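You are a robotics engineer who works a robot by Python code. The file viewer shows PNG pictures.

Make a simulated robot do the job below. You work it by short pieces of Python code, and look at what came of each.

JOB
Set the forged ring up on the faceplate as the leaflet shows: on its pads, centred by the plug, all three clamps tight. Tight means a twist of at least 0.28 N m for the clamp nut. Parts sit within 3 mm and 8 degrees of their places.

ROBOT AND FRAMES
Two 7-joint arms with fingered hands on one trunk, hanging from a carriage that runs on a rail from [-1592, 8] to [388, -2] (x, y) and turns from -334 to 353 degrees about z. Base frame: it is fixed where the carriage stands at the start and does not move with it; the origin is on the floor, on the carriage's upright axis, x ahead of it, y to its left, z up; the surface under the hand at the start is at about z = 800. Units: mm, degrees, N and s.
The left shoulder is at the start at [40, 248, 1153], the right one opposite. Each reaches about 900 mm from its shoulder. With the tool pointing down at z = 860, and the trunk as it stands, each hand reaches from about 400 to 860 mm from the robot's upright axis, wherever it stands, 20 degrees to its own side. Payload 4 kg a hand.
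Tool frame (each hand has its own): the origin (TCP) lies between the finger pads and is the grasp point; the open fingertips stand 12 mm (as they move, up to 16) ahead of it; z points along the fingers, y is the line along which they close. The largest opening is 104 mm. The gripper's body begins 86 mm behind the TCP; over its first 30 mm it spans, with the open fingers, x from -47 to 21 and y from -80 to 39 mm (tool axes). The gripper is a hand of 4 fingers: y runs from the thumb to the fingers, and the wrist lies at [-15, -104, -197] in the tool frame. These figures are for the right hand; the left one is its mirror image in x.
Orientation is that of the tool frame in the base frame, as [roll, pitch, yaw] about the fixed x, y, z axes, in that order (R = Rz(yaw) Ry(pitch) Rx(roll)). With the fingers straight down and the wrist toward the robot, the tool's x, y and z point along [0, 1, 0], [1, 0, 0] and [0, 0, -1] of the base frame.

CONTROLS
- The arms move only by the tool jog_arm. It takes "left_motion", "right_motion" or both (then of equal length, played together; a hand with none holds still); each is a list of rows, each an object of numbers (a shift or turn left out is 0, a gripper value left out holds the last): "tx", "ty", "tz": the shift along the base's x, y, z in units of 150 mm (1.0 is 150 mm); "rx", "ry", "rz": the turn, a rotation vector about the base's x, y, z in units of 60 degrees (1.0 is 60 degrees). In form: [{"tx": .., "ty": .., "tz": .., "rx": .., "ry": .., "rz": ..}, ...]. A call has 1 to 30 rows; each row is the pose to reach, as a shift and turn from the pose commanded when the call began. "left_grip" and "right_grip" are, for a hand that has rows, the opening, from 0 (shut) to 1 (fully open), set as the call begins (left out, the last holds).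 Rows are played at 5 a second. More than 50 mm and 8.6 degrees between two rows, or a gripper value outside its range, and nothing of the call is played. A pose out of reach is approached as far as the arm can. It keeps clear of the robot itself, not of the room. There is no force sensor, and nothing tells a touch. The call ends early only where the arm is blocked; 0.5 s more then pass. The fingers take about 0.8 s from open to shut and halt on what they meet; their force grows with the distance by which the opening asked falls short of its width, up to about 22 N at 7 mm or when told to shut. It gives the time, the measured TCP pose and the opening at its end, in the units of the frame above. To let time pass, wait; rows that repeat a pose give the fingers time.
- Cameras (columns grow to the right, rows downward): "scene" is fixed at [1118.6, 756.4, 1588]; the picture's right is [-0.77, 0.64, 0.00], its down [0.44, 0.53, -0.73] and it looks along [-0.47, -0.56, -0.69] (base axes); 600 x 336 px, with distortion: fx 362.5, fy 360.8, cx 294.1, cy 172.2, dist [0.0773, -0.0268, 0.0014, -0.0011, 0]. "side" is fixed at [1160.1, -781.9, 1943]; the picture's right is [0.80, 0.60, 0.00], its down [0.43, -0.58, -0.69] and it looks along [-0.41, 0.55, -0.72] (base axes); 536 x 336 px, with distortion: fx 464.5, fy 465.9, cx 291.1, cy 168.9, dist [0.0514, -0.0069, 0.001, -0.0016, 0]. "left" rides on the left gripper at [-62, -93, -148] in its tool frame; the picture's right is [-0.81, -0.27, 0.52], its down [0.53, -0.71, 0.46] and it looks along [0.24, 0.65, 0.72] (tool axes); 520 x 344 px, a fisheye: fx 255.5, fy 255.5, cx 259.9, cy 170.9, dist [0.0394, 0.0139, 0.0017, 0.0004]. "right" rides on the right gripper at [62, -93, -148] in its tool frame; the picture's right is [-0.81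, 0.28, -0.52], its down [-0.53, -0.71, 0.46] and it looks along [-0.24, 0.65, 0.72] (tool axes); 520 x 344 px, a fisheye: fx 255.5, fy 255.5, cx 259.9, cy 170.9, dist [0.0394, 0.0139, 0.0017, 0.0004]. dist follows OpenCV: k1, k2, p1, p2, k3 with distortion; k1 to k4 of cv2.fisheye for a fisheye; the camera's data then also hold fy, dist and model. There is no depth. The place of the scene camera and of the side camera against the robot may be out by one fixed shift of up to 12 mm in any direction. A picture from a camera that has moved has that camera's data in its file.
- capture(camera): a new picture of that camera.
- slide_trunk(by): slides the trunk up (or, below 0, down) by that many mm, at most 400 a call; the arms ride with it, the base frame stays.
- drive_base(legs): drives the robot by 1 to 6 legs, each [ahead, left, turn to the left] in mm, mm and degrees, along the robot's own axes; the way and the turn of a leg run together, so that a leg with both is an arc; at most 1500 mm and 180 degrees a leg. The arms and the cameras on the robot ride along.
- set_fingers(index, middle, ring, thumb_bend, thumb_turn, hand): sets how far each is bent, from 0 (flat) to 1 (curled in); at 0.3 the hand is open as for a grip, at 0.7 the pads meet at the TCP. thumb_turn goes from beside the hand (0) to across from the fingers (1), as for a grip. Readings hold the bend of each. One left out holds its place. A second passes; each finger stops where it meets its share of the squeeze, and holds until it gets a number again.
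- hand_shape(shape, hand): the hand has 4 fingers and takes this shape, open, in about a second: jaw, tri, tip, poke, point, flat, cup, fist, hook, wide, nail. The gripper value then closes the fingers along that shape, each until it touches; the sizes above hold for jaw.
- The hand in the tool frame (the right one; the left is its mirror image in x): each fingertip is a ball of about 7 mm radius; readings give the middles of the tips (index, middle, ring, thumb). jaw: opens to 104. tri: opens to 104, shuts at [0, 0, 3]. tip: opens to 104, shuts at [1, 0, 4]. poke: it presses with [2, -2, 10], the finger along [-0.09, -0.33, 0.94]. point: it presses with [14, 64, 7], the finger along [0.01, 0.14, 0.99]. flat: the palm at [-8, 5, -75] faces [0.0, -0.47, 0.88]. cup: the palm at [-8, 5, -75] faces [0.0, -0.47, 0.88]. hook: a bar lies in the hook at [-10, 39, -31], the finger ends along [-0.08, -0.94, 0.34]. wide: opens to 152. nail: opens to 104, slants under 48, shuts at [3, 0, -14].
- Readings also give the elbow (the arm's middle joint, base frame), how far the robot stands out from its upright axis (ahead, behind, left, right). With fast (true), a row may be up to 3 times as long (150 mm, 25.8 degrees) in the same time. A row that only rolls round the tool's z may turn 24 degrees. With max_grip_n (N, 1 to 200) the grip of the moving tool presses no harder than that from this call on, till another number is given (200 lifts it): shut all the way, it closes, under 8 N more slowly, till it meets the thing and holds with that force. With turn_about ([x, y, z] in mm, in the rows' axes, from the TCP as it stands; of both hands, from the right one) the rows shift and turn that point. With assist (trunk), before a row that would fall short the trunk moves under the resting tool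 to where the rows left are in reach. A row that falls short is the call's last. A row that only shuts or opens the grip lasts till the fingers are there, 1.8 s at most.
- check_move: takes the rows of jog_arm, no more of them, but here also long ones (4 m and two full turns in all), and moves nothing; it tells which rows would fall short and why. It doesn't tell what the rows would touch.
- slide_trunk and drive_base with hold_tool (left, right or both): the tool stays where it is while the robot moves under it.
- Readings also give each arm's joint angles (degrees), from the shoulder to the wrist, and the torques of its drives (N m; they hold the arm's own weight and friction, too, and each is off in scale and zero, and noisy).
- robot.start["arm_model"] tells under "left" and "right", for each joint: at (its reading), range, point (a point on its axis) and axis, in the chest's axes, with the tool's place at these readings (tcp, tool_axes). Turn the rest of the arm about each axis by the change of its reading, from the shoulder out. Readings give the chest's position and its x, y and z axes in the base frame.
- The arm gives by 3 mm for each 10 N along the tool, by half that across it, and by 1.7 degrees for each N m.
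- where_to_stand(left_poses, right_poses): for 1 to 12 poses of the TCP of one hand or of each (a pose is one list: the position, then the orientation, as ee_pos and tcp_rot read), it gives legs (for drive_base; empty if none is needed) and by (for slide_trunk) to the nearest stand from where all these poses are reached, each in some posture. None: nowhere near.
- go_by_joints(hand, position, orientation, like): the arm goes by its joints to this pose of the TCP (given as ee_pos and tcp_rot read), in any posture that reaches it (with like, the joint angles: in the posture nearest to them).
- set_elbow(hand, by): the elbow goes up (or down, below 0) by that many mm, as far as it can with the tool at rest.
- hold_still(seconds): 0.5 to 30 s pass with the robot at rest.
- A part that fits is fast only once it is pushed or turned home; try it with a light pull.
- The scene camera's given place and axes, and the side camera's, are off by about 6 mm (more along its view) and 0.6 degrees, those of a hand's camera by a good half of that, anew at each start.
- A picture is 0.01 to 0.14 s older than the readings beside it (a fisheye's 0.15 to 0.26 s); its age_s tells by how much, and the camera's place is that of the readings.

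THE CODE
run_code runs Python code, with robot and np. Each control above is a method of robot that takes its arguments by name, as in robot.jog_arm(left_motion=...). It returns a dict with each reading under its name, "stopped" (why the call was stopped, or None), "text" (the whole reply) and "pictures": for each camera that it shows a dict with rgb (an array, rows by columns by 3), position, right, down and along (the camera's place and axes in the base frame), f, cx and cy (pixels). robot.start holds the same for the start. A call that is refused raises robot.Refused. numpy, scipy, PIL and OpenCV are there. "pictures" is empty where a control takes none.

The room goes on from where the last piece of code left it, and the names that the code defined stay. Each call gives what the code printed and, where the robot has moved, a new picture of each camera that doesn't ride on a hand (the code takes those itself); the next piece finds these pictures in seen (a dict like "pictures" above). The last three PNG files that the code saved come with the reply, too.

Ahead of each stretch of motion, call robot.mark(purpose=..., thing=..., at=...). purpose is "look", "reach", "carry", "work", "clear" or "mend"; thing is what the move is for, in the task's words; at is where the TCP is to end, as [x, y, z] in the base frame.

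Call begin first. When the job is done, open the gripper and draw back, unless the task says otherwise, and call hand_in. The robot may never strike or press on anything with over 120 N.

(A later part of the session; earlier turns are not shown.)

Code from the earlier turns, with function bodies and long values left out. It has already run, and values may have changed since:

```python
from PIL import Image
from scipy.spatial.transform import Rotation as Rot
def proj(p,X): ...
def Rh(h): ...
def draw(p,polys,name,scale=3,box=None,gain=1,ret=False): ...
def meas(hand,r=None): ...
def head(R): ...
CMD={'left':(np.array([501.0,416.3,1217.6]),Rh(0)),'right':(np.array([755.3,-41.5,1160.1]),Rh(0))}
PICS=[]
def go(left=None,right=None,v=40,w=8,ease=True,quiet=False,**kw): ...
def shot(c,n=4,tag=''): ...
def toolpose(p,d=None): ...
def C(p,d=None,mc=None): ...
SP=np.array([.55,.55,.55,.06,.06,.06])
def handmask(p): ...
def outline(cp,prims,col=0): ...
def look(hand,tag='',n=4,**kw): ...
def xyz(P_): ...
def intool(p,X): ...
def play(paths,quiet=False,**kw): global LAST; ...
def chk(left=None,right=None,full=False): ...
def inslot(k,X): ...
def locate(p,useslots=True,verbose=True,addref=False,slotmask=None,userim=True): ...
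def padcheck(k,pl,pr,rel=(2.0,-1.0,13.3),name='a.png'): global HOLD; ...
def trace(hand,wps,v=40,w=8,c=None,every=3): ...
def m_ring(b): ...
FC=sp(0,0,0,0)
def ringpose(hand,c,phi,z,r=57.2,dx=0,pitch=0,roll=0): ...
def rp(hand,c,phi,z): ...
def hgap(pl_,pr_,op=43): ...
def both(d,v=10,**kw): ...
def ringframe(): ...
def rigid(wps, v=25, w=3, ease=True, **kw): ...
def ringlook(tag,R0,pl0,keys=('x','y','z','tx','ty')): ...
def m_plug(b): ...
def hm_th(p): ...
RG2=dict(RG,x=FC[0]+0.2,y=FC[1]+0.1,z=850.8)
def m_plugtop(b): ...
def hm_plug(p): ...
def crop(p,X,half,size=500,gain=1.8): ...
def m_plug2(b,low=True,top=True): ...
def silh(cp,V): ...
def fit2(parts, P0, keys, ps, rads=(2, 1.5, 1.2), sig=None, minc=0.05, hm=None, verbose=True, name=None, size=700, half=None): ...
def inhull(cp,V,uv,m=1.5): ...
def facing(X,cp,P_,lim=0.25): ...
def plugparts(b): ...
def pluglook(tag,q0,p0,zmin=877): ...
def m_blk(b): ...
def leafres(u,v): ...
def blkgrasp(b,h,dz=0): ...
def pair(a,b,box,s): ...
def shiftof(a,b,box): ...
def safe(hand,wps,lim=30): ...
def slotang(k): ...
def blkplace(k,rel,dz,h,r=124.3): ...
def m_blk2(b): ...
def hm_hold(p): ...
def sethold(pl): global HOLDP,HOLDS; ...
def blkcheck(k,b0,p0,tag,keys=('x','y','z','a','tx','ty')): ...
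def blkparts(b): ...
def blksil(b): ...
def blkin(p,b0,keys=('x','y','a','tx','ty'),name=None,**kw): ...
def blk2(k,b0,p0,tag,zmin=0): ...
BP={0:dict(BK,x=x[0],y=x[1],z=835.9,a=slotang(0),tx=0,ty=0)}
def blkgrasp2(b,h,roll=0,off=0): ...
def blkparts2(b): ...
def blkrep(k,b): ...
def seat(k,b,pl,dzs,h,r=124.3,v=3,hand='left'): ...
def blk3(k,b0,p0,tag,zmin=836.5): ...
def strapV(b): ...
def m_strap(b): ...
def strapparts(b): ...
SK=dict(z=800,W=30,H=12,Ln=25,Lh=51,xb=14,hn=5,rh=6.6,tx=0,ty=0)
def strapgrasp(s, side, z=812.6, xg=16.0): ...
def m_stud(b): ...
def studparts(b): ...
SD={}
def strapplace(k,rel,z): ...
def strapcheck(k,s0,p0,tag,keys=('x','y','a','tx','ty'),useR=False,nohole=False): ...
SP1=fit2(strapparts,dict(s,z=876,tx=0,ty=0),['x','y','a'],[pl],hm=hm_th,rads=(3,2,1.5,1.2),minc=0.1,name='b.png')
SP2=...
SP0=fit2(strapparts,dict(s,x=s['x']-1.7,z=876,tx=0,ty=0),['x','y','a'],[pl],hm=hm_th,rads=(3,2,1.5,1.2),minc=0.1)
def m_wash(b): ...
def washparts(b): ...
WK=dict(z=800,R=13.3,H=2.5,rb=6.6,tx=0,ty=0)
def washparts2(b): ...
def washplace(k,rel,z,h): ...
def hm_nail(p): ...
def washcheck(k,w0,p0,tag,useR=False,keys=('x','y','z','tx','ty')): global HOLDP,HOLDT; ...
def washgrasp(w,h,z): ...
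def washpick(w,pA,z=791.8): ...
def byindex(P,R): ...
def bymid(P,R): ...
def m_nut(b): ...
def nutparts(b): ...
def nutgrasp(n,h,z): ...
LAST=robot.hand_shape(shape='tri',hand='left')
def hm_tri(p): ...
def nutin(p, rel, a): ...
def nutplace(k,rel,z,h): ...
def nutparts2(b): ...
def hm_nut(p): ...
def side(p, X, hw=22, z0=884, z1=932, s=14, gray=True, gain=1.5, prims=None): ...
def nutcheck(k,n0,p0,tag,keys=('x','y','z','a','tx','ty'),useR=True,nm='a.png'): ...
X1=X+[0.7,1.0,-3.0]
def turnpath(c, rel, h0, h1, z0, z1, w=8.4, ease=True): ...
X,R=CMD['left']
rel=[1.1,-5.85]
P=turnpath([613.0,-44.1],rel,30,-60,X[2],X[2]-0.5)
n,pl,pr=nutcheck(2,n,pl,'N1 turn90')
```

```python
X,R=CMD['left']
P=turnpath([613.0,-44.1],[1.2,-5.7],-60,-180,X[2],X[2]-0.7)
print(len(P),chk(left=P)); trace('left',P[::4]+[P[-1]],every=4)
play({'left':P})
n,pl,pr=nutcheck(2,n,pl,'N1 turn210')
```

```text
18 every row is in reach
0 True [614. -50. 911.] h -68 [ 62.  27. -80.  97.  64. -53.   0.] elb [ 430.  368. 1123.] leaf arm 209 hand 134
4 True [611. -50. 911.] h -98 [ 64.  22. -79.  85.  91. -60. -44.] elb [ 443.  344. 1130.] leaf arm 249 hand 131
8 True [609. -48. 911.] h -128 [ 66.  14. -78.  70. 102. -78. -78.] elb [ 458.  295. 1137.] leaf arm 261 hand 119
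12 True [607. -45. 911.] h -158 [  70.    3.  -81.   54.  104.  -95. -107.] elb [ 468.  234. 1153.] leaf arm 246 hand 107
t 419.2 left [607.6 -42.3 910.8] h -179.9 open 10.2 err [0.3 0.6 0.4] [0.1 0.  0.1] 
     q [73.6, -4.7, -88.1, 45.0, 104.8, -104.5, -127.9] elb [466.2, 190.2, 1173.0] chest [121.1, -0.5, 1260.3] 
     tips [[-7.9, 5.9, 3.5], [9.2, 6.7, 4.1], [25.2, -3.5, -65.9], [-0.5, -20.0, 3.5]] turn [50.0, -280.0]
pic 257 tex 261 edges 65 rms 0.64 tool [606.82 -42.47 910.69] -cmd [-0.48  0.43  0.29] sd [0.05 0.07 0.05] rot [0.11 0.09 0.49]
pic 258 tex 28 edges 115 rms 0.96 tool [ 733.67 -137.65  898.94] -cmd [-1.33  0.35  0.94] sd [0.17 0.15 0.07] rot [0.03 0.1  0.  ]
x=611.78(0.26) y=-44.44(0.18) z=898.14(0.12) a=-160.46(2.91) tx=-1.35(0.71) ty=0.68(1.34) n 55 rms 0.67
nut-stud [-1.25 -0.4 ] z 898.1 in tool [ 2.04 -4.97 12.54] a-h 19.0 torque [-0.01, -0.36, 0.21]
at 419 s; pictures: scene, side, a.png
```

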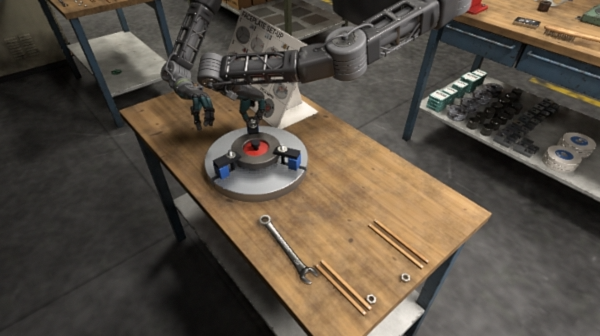

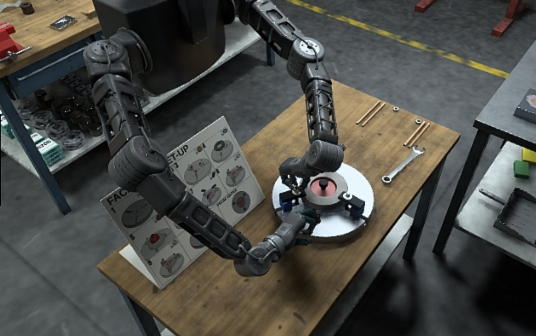

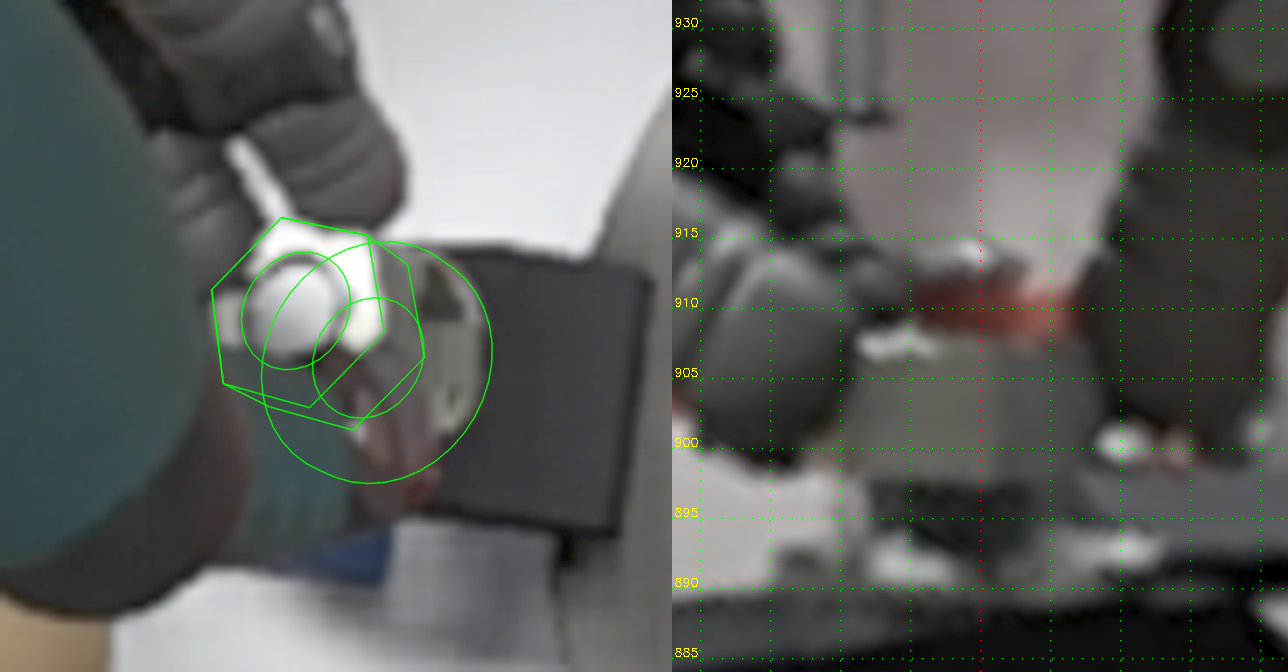

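```python
PITCH=1.75
def rollpath(c,h0,h1,z0,z1,w,ease=True):
    n=max(0,int(np.ceil(abs(h1-h0)/w-(1.25 if ease else 1.0)))); wt=np.r_[[0.5],np.ones(n),[0.55,0.2,0.0] if ease else [0.5]]
    t=np.cumsum(wt)/wt.sum()
    return [(np.array([c[0],c[1],z0+(z1-z0)*s]),Rh(h0+(h1-h0)*s)) for s in t]
HNOW=-180.
def swingback(c,z,h0,g=0.36,w=18,quiet=True):
    global HNOW
    X,R=CMD['left']; P=[(X,R)]
    if np.linalg.norm(X[:2]-c)>1.5: P+=[(np.array([c[0],c[1],z]),Rh(HNOW+4))]; hs=HNOW+4; z0=z
    else: hs=HNOW; z0=X[2]
    P+=rollpath(c,hs,h0,z0,z,w)
    play({'left':P},quiet,left_grip=g,fast=True); HNOW=h0
def twist(c,h1,F,w=11,dz=None,quiet=False):
    global HNOW
    X,R=CMD['left']; dz=PITCH*(h1-HNOW)/360 if dz is None else dz
    P=[(X,R)]+rollpath(c,HNOW,h1,X[2],X[2]+dz,w)
    play({'left':P},quiet,left_grip=0,max_grip_n=F,fast=True); HNOW=h1
c2=np.array([613.3,-44.3])
robot.mark(purpose='work',thing='first clamp nut: screw it down',at=[613.3,-44.3,908.0])
swingback(c2,909.0,30,quiet=False)
pl0=pl
pl=look('left','N1 back',n=6); pr=look('right','N1 back',n=6); sethold(pl)
n=fit2(nutparts2,dict(n,tx=0,ty=0),['x','y','z','a'],[pl,pr],hm=hm_nut,rads=(2,1.5,1.2),sig=dict(z=1,tx=3,ty=3)); print(intool(pl,xyz(n)))
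def nutpic(k,n,pl,pr,nm='a.png'):
    cp=C(pl); c=np.round(proj(cp,np.array([xyz(n)]))[0]).astype(int)
    a=draw(cp,outline(cp,m_nut(n)+m_wash(dict(WK,x=SD[k]['x'],y=SD[k]['y'],z=889.6))),None,7,(c[0]-48,c[1]-48,c[0]+48,c[1]+48),1.7,True)
    Image.fromarray(np.hstack([a,side(pr,[SD[k]['x'],SD[k]['y']],gray=False)])).save(nm)
nutpic(2,n,pl,pr)
```

```text
t 423.6 left [612.9 -44.  907.8] h 30.0 open 37.6 err [-0.4  0.3 -1.2] [0.12 0.19 0.  ] 
     q [55.0, 7.2, -78.7, 93.4, 19.3, -107.8, 102.2] elb [432.9, 258.1, 1079.3] chest [121.0, -0.9, 1262.2] 
     tips [[-8.2, 26.1, 3.6], [8.6, 26.3, 3.2], [25.5, -6.9, -55.4], [0.3, -27.4, 3.5]] turn [260.0, -70.0]
pic 259 tex 29 edges 74 rms 1.31 tool [614.27 -45.14 907.76] -cmd [ 0.97 -0.84 -1.24] sd [0.19 0.16 0.17] rot [ 0.01  0.12 -0.2 ]
pic 260 tex 28 edges 110 rms 0.94 tool [ 733.73 -137.82  898.91] -cmd [-1.27  0.18  0.91] sd [0.17 0.14 0.08] rot [ 0.03  0.13 -0.03]
x=612.74(0.08) y=-43.44(0.13) z=897.96(0.11) a=-153.14(1.38) n 125 rms 0.90
[ 2.22 -0.46  9.8 ]
at 424 s; pictures: scene, side, a.png
```

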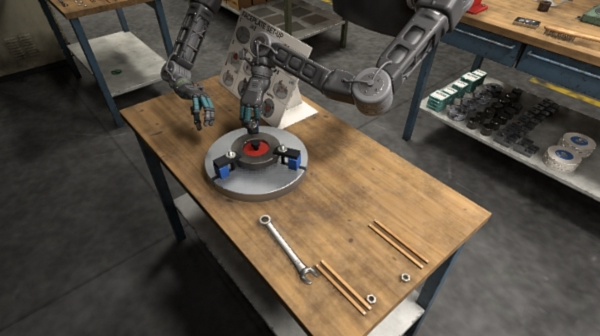

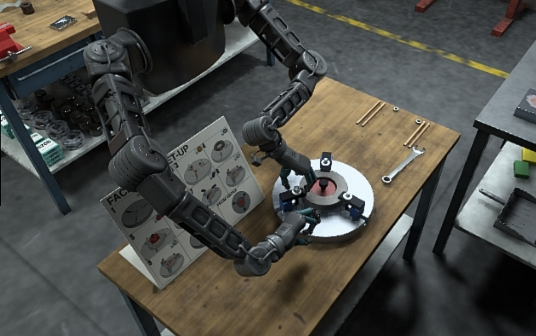

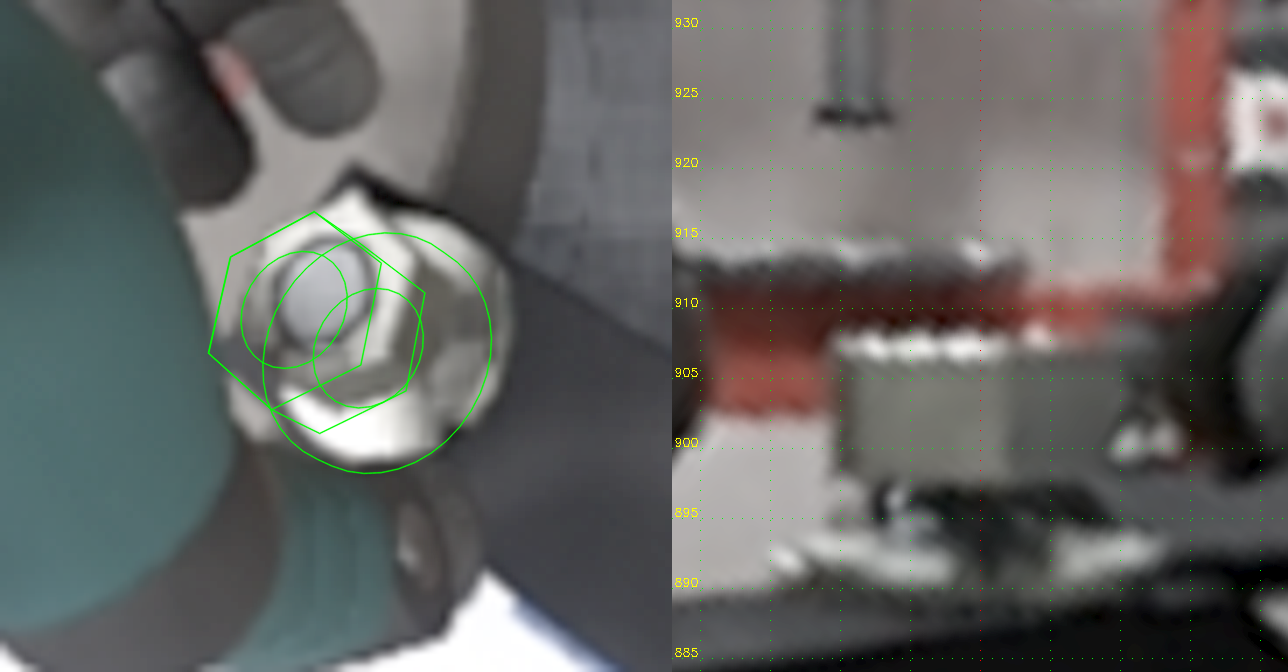

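```python
print(SP)
print(pl['d'],PICS[253]['d'], pl['age_s'] if 'age_s' in pl else pl.keys())
p2=shot('left',6,'N1 back again'); locate(p2); locate(p2); 
print(np.abs(p2['rgb'].astype(float)-pl['rgb']).mean())
```

```text
[0.55 0.55 0.55 0.06 0.06 0.06]
[ 1.38 -0.66 -0.76 -0.01 -0.07 -0.21] [ 0.41  0.21 -0.68  0.02  0.04  0.05] 0.197
pic 261 tex 27 edges 73 rms 1.28 tool [614.18 -45.12 907.74] -cmd [ 0.88 -0.82 -1.26] sd [0.2  0.16 0.17] rot [-0.    0.12 -0.21]
pic 261 tex 59 edges 68 rms 1.46 tool [614.29 -45.02 907.63] -cmd [ 0.99 -0.72 -1.37] sd [0.16 0.15 0.12] rot [ 0.19  0.26 -0.61]
0.44139460345855697
at 424 s; pictures: none, as the robot has not moved
```

```python
p2['sp']=np.array([3,3,3,1,1,1.]); 
for d0 in ([0,0,0,0,0,0],[-2,2,0,0,0,0],[-2,0,0,0,0,0],[0,2,0,0,0,0]):
    p2['d']=np.array(d0,float); locate(p2); locate(p2); print(p2['d'])
cp=C(p2)
Image.fromarray(np.vstack([draw(C(q),outline(C(q),m_ring(RG2))+[np.c_[FC[0]+150*np.cos(np.linspace(0,6.3,100)),FC[1]+150*np.sin(np.linspace(0,6.3,100)),np.full(100,835.9)]],None,2,(0,0,520,344),1.6,True) for q in (PICS[253],p2)])).save('a.png')
```

```text
pic 261 tex 27 edges 73 rms 0.76 tool [612.58 -43.42 908.53] -cmd [-0.72  0.88 -0.47] sd [0.36 0.29 0.27] rot [-0.22 -0.06 -1.45]
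pic 261 tex 72 edges 74 rms 0.75 tool [612.12 -44.08 908.44] -cmd [-1.18  0.22 -0.56] sd [0.16 0.15 0.16] rot [-0.09 -0.13 -1.36]
[-0.77  0.4  -0.08 -0.11 -0.32 -1.36]
pic 261 tex 22 edges 20 rms 0.96 tool [610.96 -43.83 907.48] -cmd [-2.34  0.47 -1.52] sd [0.36 0.42 0.47] rot [-0.02 -0.48 -0.91]
pic 261 tex 68 edges 74 rms 0.75 tool [612.06 -44.1  908.37] -cmd [-1.24  0.2  -0.63] sd [0.17 0.16 0.16] rot [-0.07 -0.16 -1.36]
[-0.83  0.38 -0.15 -0.09 -0.36 -1.36]
pic 261 tex 31 edges 72 rms 0.84 tool [612.5  -43.45 908.53] -cmd [-0.8   0.85 -0.47] sd [0.35 0.26 0.25] rot [-0.35  0.   -1.38]
pic 261 tex 74 edges 74 rms 0.76 tool [612.15 -44.06 908.44] -cmd [-1.15  0.24 -0.56] sd [0.16 0.15 0.16] rot [-0.1  -0.12 -1.35]
[-0.74  0.41 -0.08 -0.12 -0.32 -1.36]
pic 261 tex 17 edges 35 rms 0.87 tool [610.55 -43.32 906.76] -cmd [-2.75  0.98 -2.24] sd [0.32 0.36 0.41] rot [-0.11 -0.77 -0.69]
pic 261 tex 48 edges 72 rms 0.73 tool [612.06 -43.87 908.21] -cmd [-1.24  0.43 -0.79] sd [0.23 0.21 0.2 ] rot [-0.12 -0.2  -1.42]
[-0.83  0.61 -0.31 -0.15 -0.39 -1.42]
at 424 s; pictures: a.png
```

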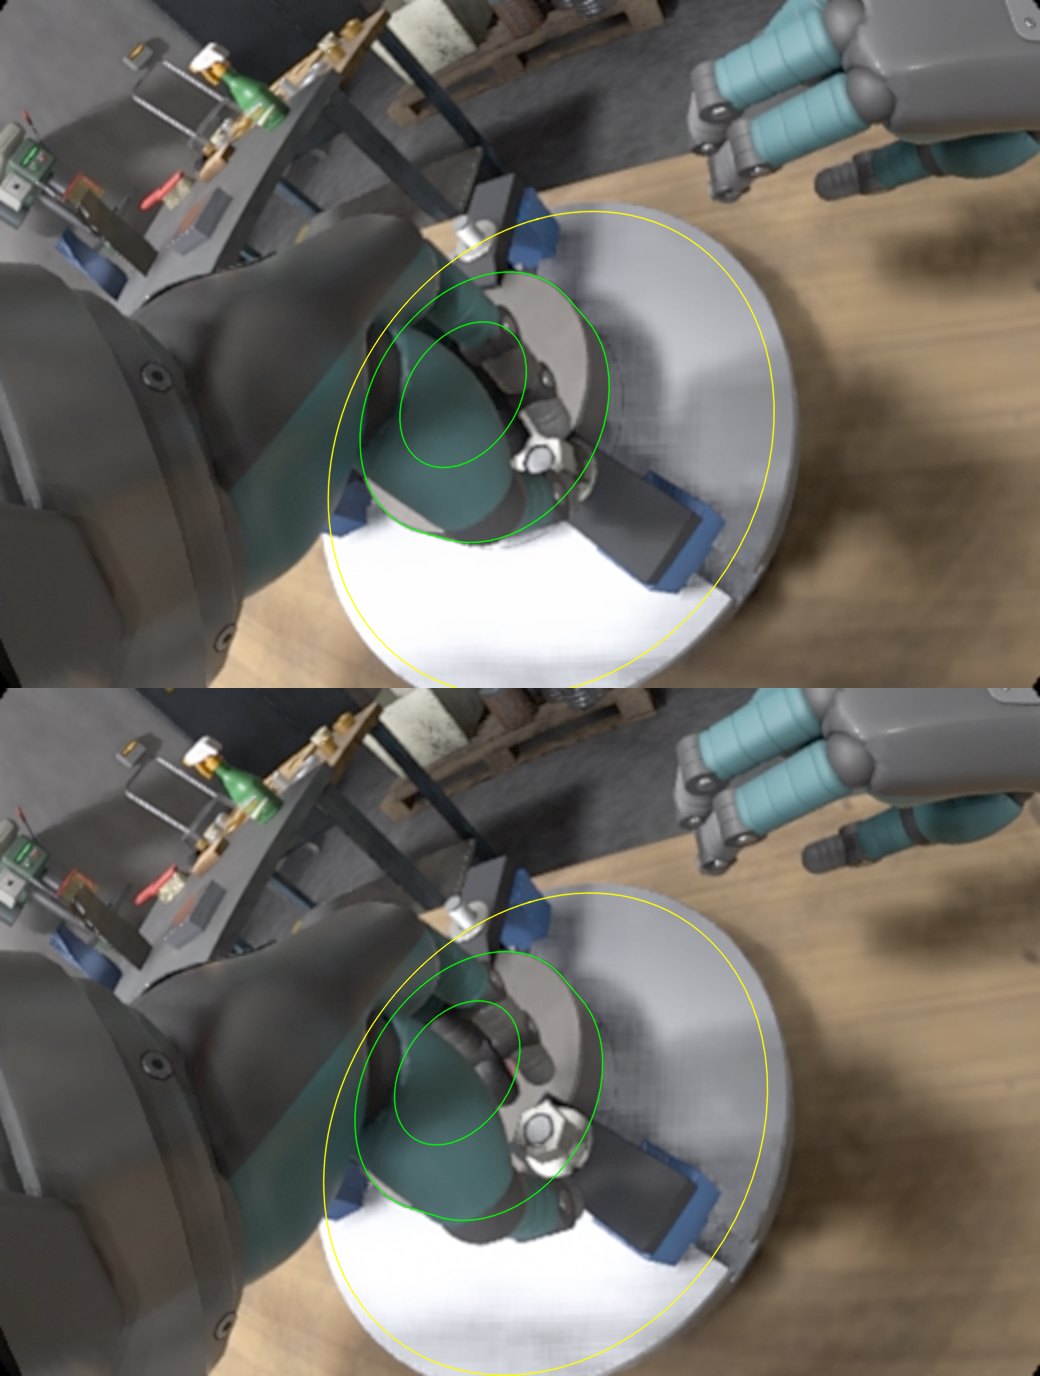

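```python
def look2(hand,tag,n=6):
    p=shot(hand,n,tag); p['sp']=np.array([0.8,0.8,0.8,0.15,0.15,0.8]); locate(p,verbose=False); locate(p); return p
def nutlook(k,n0,tag,a=None,useR=True,nm='a.png',dz=0):
    pl=look2('left',tag); pr=look('right',tag,n=6,verbose=False); sethold(pl); best=None
    n0=dict(n0,tx=0,ty=0,z=n0['z']+dz)
    n=fit2(nutparts2,n0 if a is None else dict(n0,a=a),['x','y','z','a'],[pl,pr] if useR else [pl],hm=hm_nut,rads=(2.5,1.5,1.2),sig=dict(z=0.7,x=2,y=2,a=15))
    print('nut-stud',(xyz(n)-xyz(SD[k]))[:2],'z %.1f'%n['z'],'in tool',intool(pl,xyz(n)),'a-h %.1f'%((n['a']-head(toolpose(pl)[1]))%60),'torque',LAST['left_joint torques'][4:])
    nutpic(k,n,pl,pr,nm); return n,pl,pr
n=dict(n,x=612.8,y=-44.2,a=-160)
twist(c2,-190,8)
n,pl,pr=nutlook(2,n,'N1 stroke2',a=-160-220,dz=-1.07)
```

```text
t 429.6 left [612.1 -45.  907.6] h 169.8 open 11.3 err [-1.2  -0.7  -0.33] [-0.21 -0.06 -0.2 ] 
     q [74.3, -10.1, -90.9, 37.3, 102.1, -107.9, -140.1] elb [464.3, 158.6, 1178.0] chest [120.5, -0.2, 1263.9] 
     tips [[-8.9, 12.5, 3.7], [9.0, 9.1, 4.6], [25.6, -3.6, -65.7], [-0.3, -15.5, 2.8]] turn [40.0, -290.0]
pic 262 tex 280 edges 77 rms 0.56 tool [613.02 -44.81 907.86] -cmd [-0.28 -0.51 -0.07] sd [0.04 0.06 0.04] rot [-0.21  0.01  0.87]
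x=614.63(0.15) y=-43.10(0.12) z=897.48(0.13) a=-377.96(1.91) n 81 rms 0.95
nut-stud [1.6  0.94] z 897.5 in tool [-1.99 -1.31 10.37] a-h 51.2 torque [-0.56, -0.79, 0.3]
at 430 s; pictures: scene, side, a.png
```

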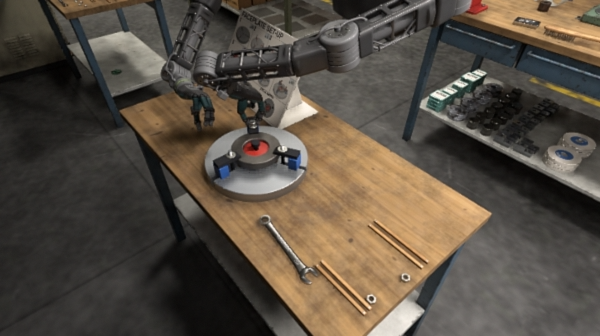

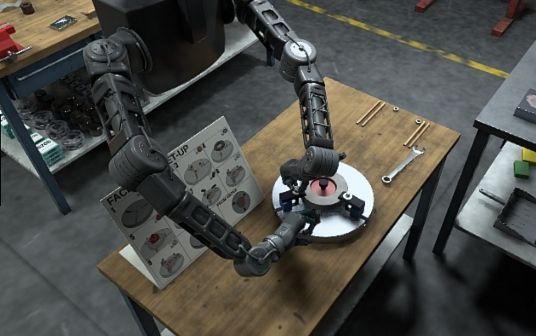

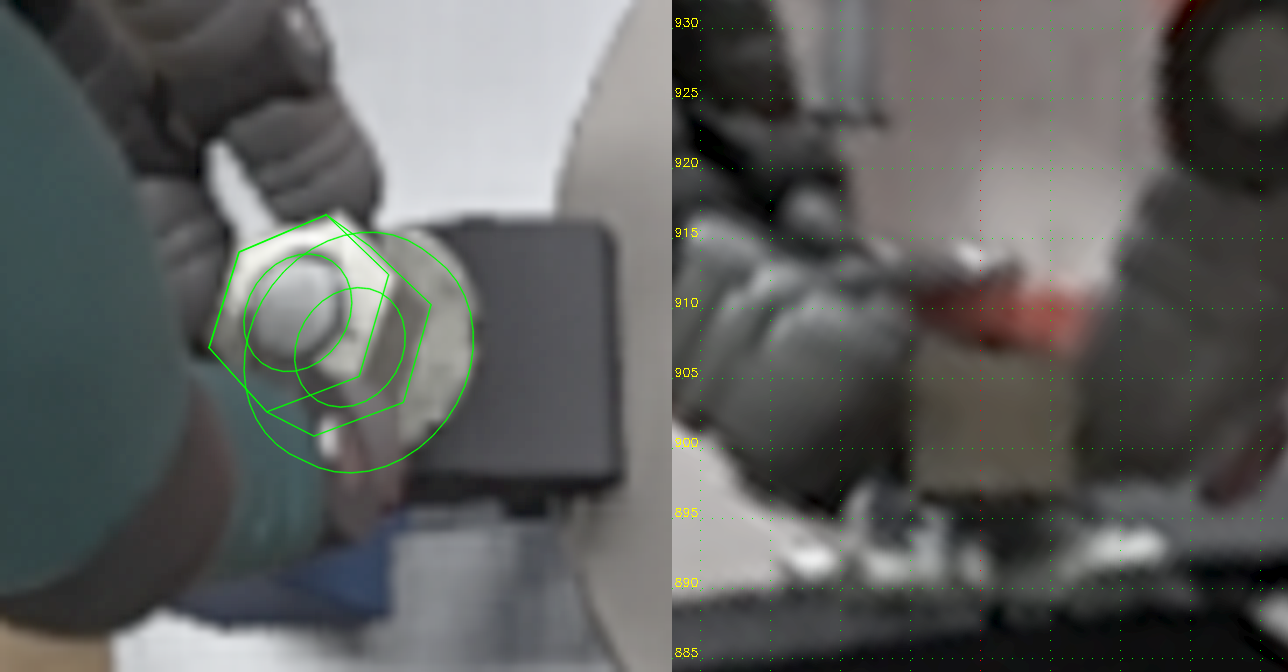

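```python
print(SP0,SP1,SP2,SK)
def strapcheck(k,s0,ps,nm='b.png',keys=('x','y','a')):
    s=fit2(strapparts,s0,list(keys),ps,hm=lambda p: hm_nut(p) if p['cam']=='left' else handmask(p),rads=(2.5,1.5,1.2),name=nm,size=700)
    print('strap',k,'r,t',inslot(k,xyz(s))[:2],'yaw %.1f'%((s['a']-slotang(k)+90)%180-90)); return s
s2=strapcheck(2,SP2,[pl])
```

```text
{'z': 876, 'W': 29.6, 'H': 13.6, 'Ln': 25.8, 'Lh': 51.9, 'xb': 13, 'hn': 5.8, 'rh': 6.9, 'tx': 0, 'ty': 0, 'x': 744.931685807293, 'y': 32.07107453413438, 'a': -1.1350497949283234, 'nohole': True} {'z': 876, 'W': 29.6, 'H': 13.6, 'Ln': 25.8, 'Lh': 51.9, 'xb': 13, 'hn': 5.8, 'rh': 6.9, 'tx': 0, 'ty': 0, 'x': 614.7397699303774, 'y': 107.76166810601661, 'a': 119.41716431033653, 'nohole': True} {'z': 876, 'W': 29.6, 'H': 13.6, 'Ln': 25.8, 'Lh': 51.9, 'xb': 13, 'hn': 5.8, 'rh': 6.9, 'tx': 0, 'ty': 0, 'x': 613.3291620320973, 'y': -43.79860472982575, 'a': -121.23690460402106, 'nohole': True} {'z': 800, 'W': 29.6, 'H': 13.6, 'Ln': 25.8, 'Lh': 51.9, 'xb': 13, 'hn': 5.8, 'rh': 6.9, 'tx': 0, 'ty': 0}
x=612.61(0.09) y=-44.36(0.08) a=-122.04(0.38) n 126 rms 0.83
strap 2 r,t [88.82 -0.37] yaw -1.8
at 430 s; pictures: b.png
```

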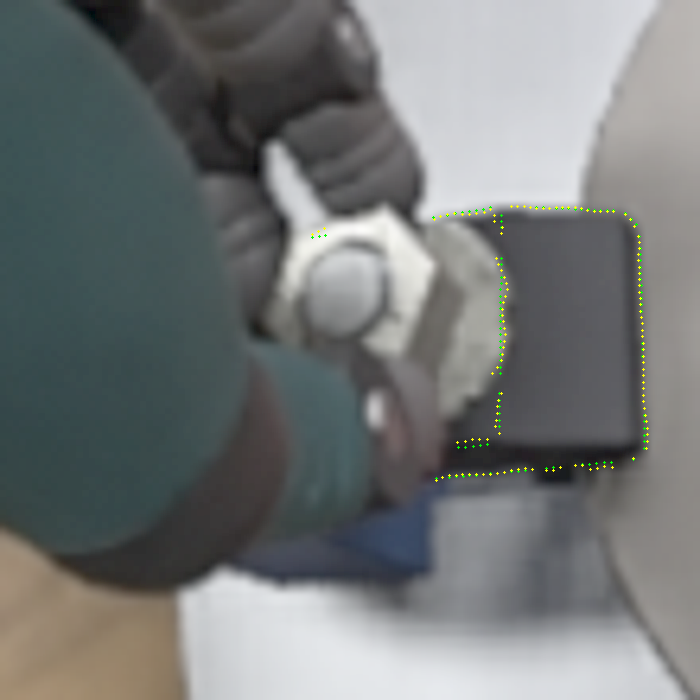

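```python
for i,zn in enumerate((896.8,895.7)):
    swingback(c2,zn+11.3,30,w=22)
    twist(c2,-190,8,w=13)
    n,pl,pr=nutlook(2,dict(n,x=613.3,y=-44,z=zn-1.07),'N1 stroke%d'%(i+3),a=n['a']-220,nm='ab'[i]+'.png')
s2=strapcheck(2,s2,[pl],nm=None)
```

```text
t 438.8 left [613.1 -44.4 908.1] h 169.7 open 14.1 err [-0.2  -0.1   1.07] [-0.28  0.15 -0.3 ] 
     q [73.7, -10.1, -89.4, 37.3, 100.6, -108.4, -140.3] elb [461.1, 159.7, 1176.8] chest [120.8, -0.9, 1265.2] 
     tips [[-8.9, 10.4, 4.1], [9.2, 13.9, 4.0], [25.0, -4.8, -66.3], [0.4, -15.4, 2.0]] turn [40.0, -290.0]
pic 264 tex 278 edges 80 rms 0.57 tool [612.76 -43.44 906.74] -cmd [-0.54  0.86 -0.29] sd [0.04 0.06 0.04] rot [-0.02 -0.05  1.16]
x=611.94(0.18) y=-44.95(0.12) z=896.15(0.13) a=-592.43(2.37) n 53 rms 0.77
nut-stud [-1.09 -0.91] z 896.1 in tool [ 1.61  0.58 10.59] a-h 16.4 torque [0.07, -0.54, 0.2]
t 448.1 left [612.3 -44.8 905.9] h 169.7 open 12.4 err [-1.   -0.5  -0.03] [-0.1   0.02 -0.3 ] 
     q [74.6, -10.1, -91.7, 37.4, 103.0, -107.6, -140.3] elb [465.0, 158.4, 1178.3] chest [120.3, -1.0, 1262.9] 
     tips [[-8.8, 13.2, 4.0], [9.4, 10.4, 3.9], [27.1, -4.3, -64.8], [0.5, -15.3, 3.0]] turn [40.0, -290.0]
pic 266 tex 280 edges 76 rms 0.53 tool [612.53 -44.83 906.14] -cmd [-0.77 -0.53  0.21] sd [0.04 0.07 0.04] rot [-0.41  0.19 -0.03]
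x=613.13(0.17) y=-42.91(0.12) z=894.65(0.19) a=-799.43(2.05) n 88 rms 1.09
nut-stud [0.1  1.13] z 894.6 in tool [-2.08 -0.28 11.48] a-h 50.6 torque [-0.42, -0.89, 0.39]
x=612.50(0.10) y=-44.62(0.08) a=-121.71(0.36) n 119 rms 0.78
strap 2 r,t [89.11 -0.33] yaw -1.4
at 448 s; pictures: scene, side, a.png, b.png
```

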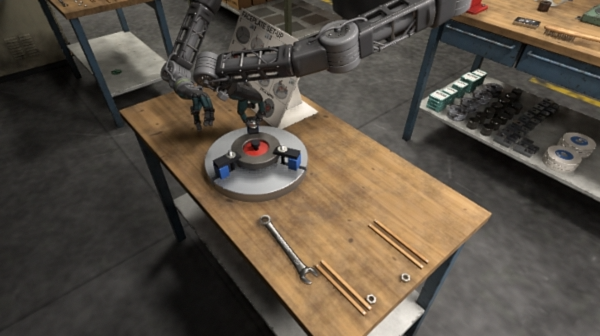

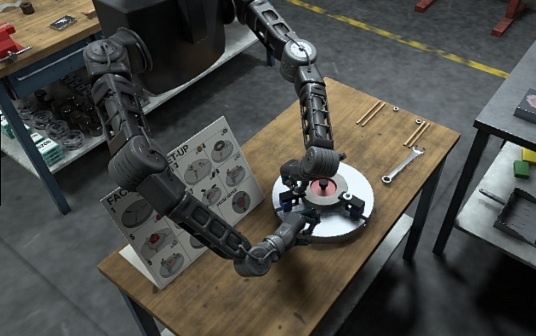

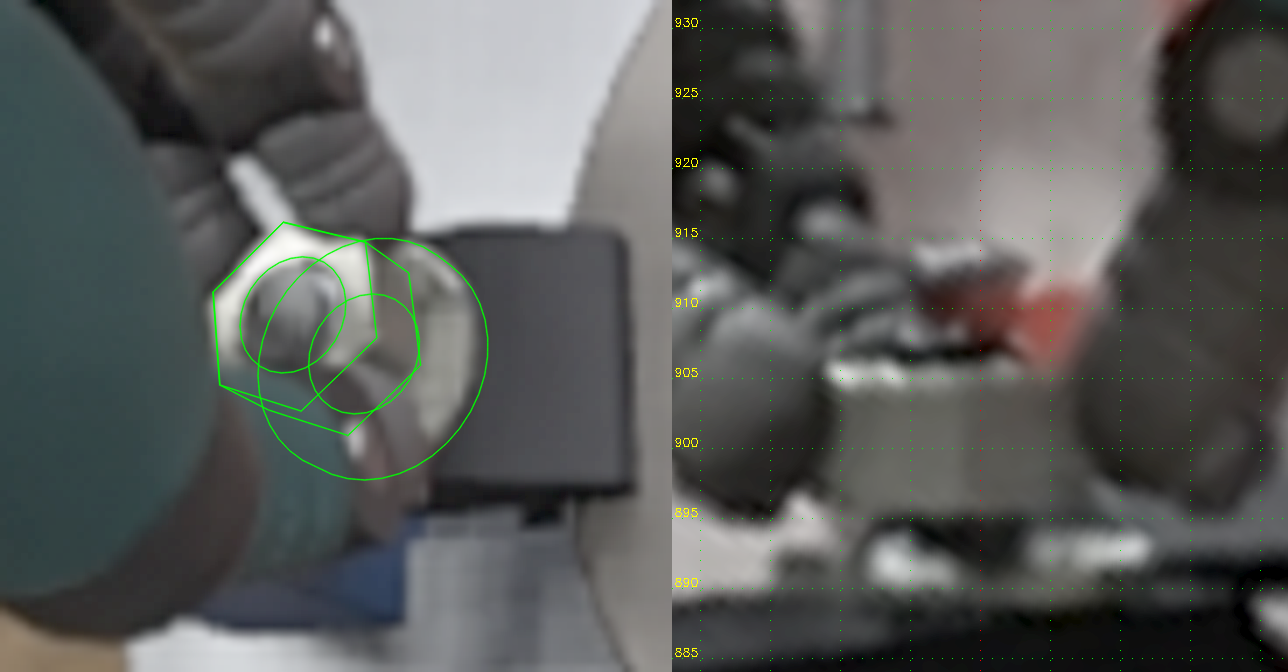

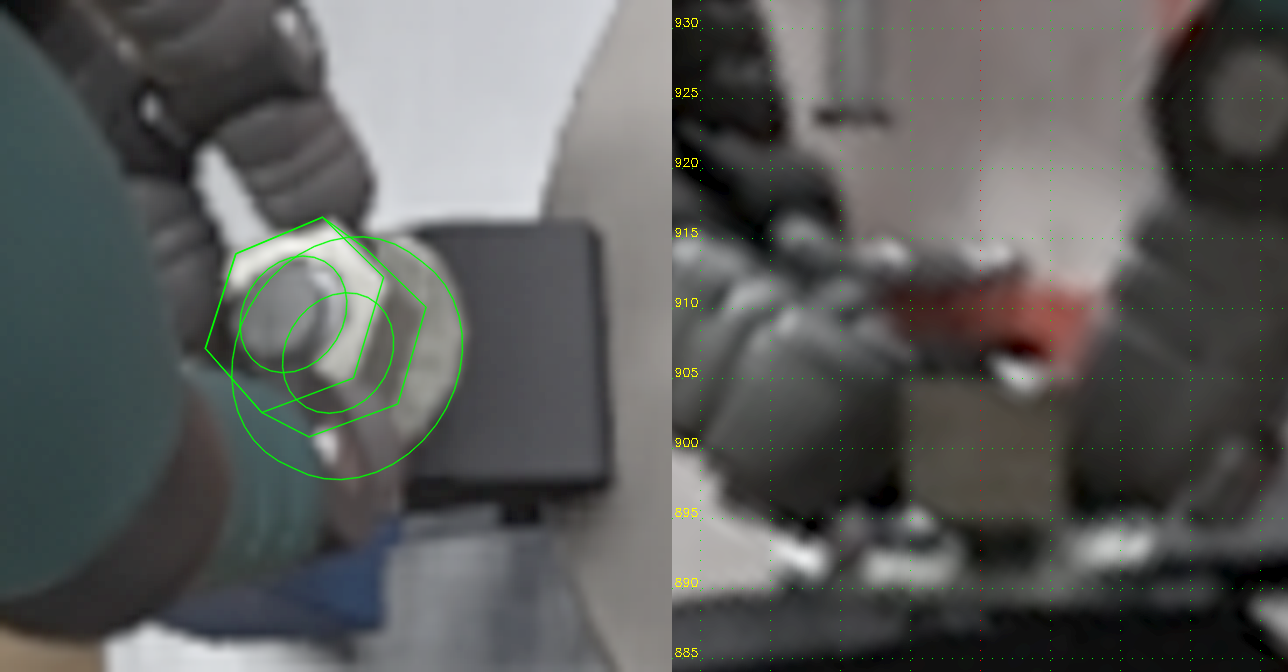

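```python
c2=np.array([613.9,-43.3])
swingback(c2,905.9,30,w=22)
twist(c2,-190,8,w=13)
n,pl,pr=nutlook(2,dict(n,x=613.6,y=-43.6,z=893.7),'N1 stroke5',a=n['a']-220)
s2=strapcheck(2,s2,[pl],nm=None)
```

```text
t 457.5 left [612.2 -43.  905.4] h 169.7 open 12.1 err [-1.7   0.3   0.57] [-0.33 -0.14 -0.3 ] 
     q [74.2, -9.9, -91.4, 37.4, 102.6, -107.5, -140.5] elb [464.5, 162.9, 1177.8] chest [120.0, -1.3, 1264.1] 
     tips [[-9.0, 13.3, 3.9], [8.7, 14.3, 4.1], [25.1, -4.3, -66.1], [0.1, -14.9, 2.7]] turn [40.0, -290.0]
pic 268 tex 279 edges 75 rms 0.58 tool [613.35 -42.65 905.06] -cmd [-0.55  0.65  0.23] sd [0.04 0.06 0.04] rot [-0.15 -0.08  1.38]
x=611.92(0.17) y=-43.87(0.11) z=893.22(0.18) a=-1012.23(1.93) n 66 rms 0.94
nut-stud [-1.11  0.17] z 893.2 in tool [ 1.4   1.26 11.84] a-h 16.4 torque [0.15, -0.45, 0.27]
x=612.93(0.10) y=-44.41(0.08) a=-121.08(0.38) n 111 rms 0.75
strap 2 r,t [88.7  -0.07] yaw -0.8
at 458 s; pictures: scene, side, a.png
```

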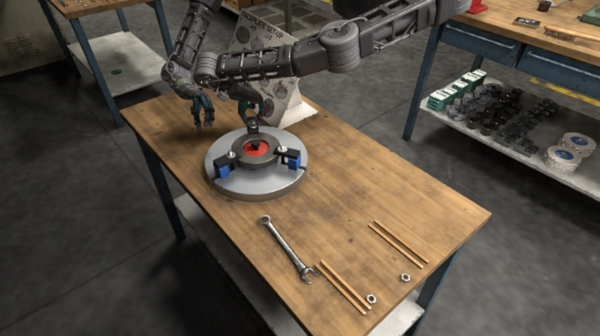

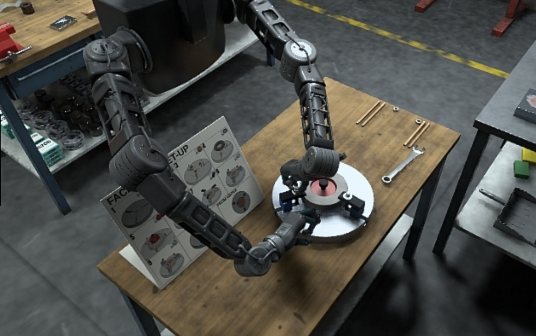

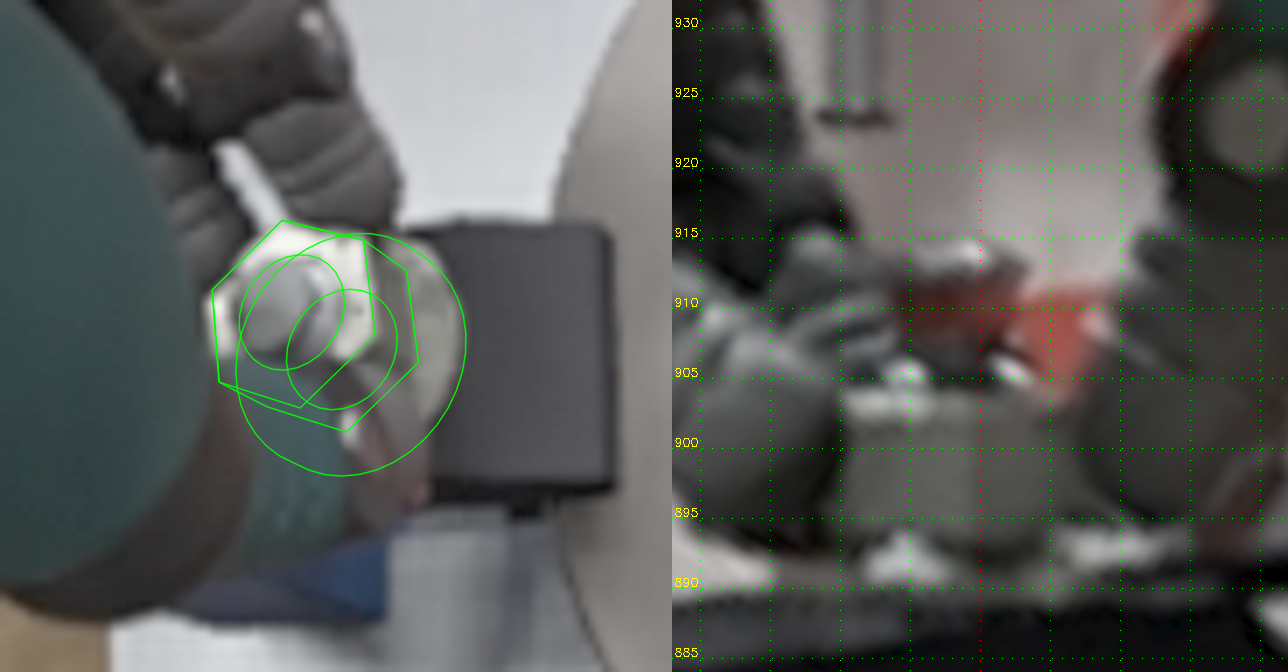

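```python
def twread():
    X,R=meas('left'); e=np.degrees(Rot.from_matrix(R@CMD['left'][1].T).as_rotvec())
    print('h',HNOW,'herr %.2f'%e[2],'tq',LAST['left_joint torques'],'tips',np.array(LAST['left_fingertips'])[[0,1,3]].tolist(),'open',LAST['left_opening'])
def twistmore(c,h1,w=8,quiet=True,dz=0,hold=1):
    global HNOW
    X,R=CMD['left']; P=rollpath(c,HNOW,h1,X[2],X[2]+dz,w); P+=[P[-1]]*hold
    play({'left':P},quiet,fast=True); HNOW=h1; twread()
robot.mark(purpose='work',thing='first clamp nut: tighten it',at=[613.9,-43.3,904.0])
swingback(c2,904.5,30,w=22)
twist(c2,-70,22,w=10,dz=-0.2); twread()
n,pl,pr=nutlook(2,dict(n,x=613.3,y=-43.8,z=893.0),'N1 stroke6a',a=n['a']-100,useR=False)
```

```text
t 465.8 left [614.1 -42.7 904.2] h -70.0 open 9.0 err [ 0.2  0.6 -0.1] [-0.27 -0.42 -0.  ] 
     q [72.1, 28.4, -93.2, 96.6, 72.3, -43.1, 0.3] elb [445.7, 375.7, 1169.2] chest [121.6, -0.4, 1261.5] 
     tips [[-9.0, 13.6, 3.8], [8.2, 9.1, 3.4], [25.0, -4.0, -66.0], [0.1, -13.0, 2.6]] turn [160.0, -170.0]
h -70 herr -0.00 tq [16.49, -1.13, 8.28, 2.94, 0.35, 0.69, 0.3] tips [[-9.0, 13.6, 3.8], [8.2, 9.1, 3.4], [0.1, -13.0, 2.6]] open 9.0
pic 270 tex 99 edges 59 rms 0.58 tool [614.65 -42.89 903.71] -cmd [ 0.75  0.41 -0.59] sd [0.1  0.09 0.15] rot [-0.2  -0.21  0.27]
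x=613.06(0.51) y=-43.18(0.49) z=893.25(1.00) a=-1106.01(1.99) n 38 rms 0.86
nut-stud [0.03 0.86] z 893.3 in tool [-1.61 -0.33 10.45] a-h 43.7 torque [0.35, 0.69, 0.3]
at 466 s; pictures: scene, side, a.png
```

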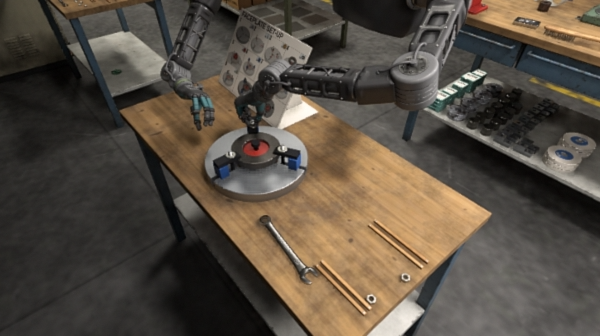

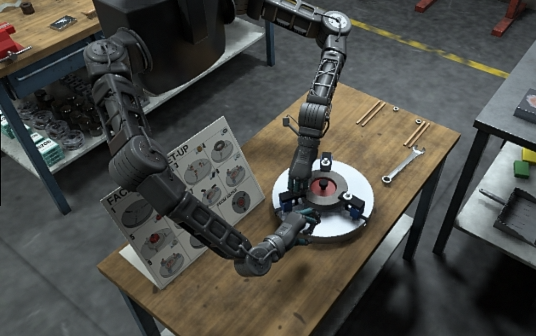

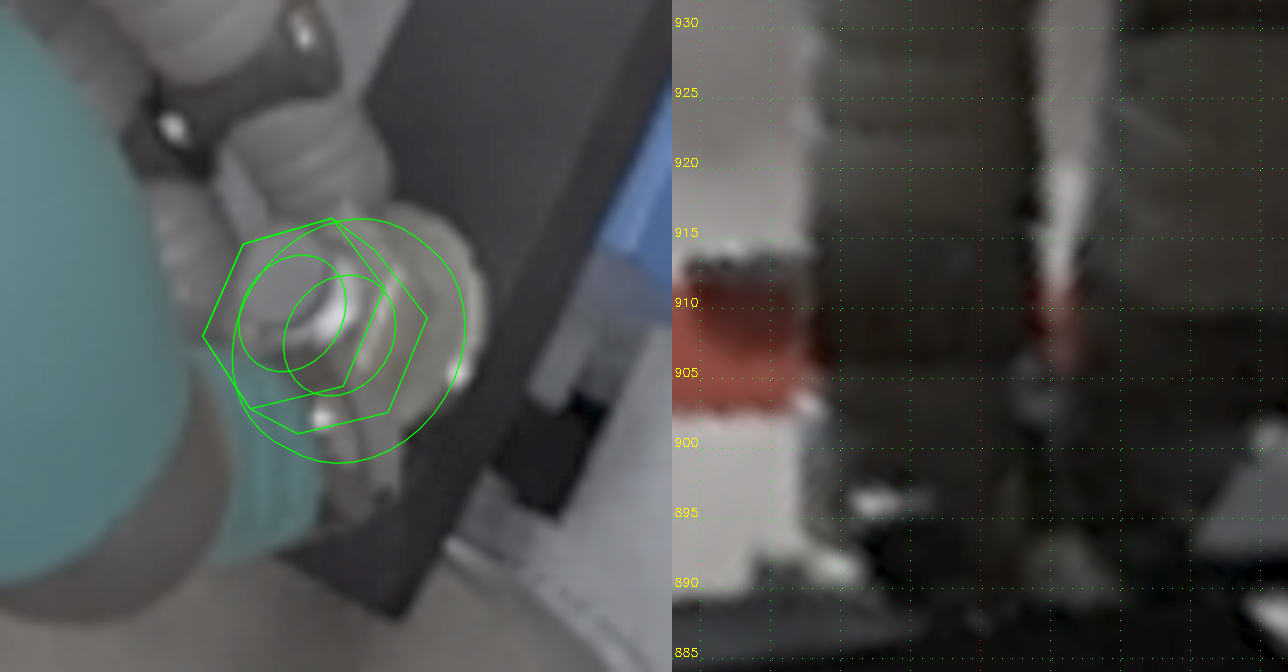

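```python
s2=strapcheck(2,s2,[pl])
wf=fit2(lambda b:washparts(b)[:1],dict(WK,x=611.5,y=-45,z=889.6),['x','y'],[pl],hm=hm_nut,rads=(2.5,1.5,1.2),name='a.png',size=600); print(inslot(2,xyz(wf)))
Image.fromarray(draw(C(pl),outline(C(pl),m_strap(s2)+m_blk(BP[2])),None,4,(200,100,420,320),1.8,True)).save('c.png'); print(BP)
```

```text
x=612.95(0.05) y=-45.20(0.06) a=-121.88(0.11) n 255 rms 0.69
strap 2 r,t [89.38  0.34] yaw -1.6
x=610.90(0.12) y=-45.94(0.20) n 31 rms 0.83
[ 91.05  -1.05 889.6 ]
{0: {'L': 27.85, 'W': 37.9, 'H': 39.4, 'z': 835.9, 'tx': 0, 'ty': 0, 'Lt': 27.2, 'Wt': 12.6, 'Ht': 5.7, 'x': np.float64(782.0165241266068), 'y': np.float64(31.546906286571808), 'a': np.float64(-0.2818480994837744)}, 2: {'L': 27.6, 'W': 37.5, 'H': 39.5, 'z': 836.3294223223912, 'tx': 0.41876904684480953, 'ty': -0.670457816762412, 'x': 595.0306227927668, 'y': -75.63288573701007, 'a': 59.74448659919553, 'Lt': 27.4, 'Wt': 12.3, 'Ht': 6.0, 'zmin': 836.5}, 1: {'L': 27.6, 'W': 37.5, 'H': 39.5, 'z': 835.9, 'tx': 0, 'ty': 0, 'x': 595.7979321243179, 'y': 140.4659573026944, 'a': -60.57940595677247, 'Lt': 27.4, 'Wt': 12.3, 'Ht': 6.0, 'zmin': 836.5}}
at 466 s; pictures: b.png, a.png, c.png
```

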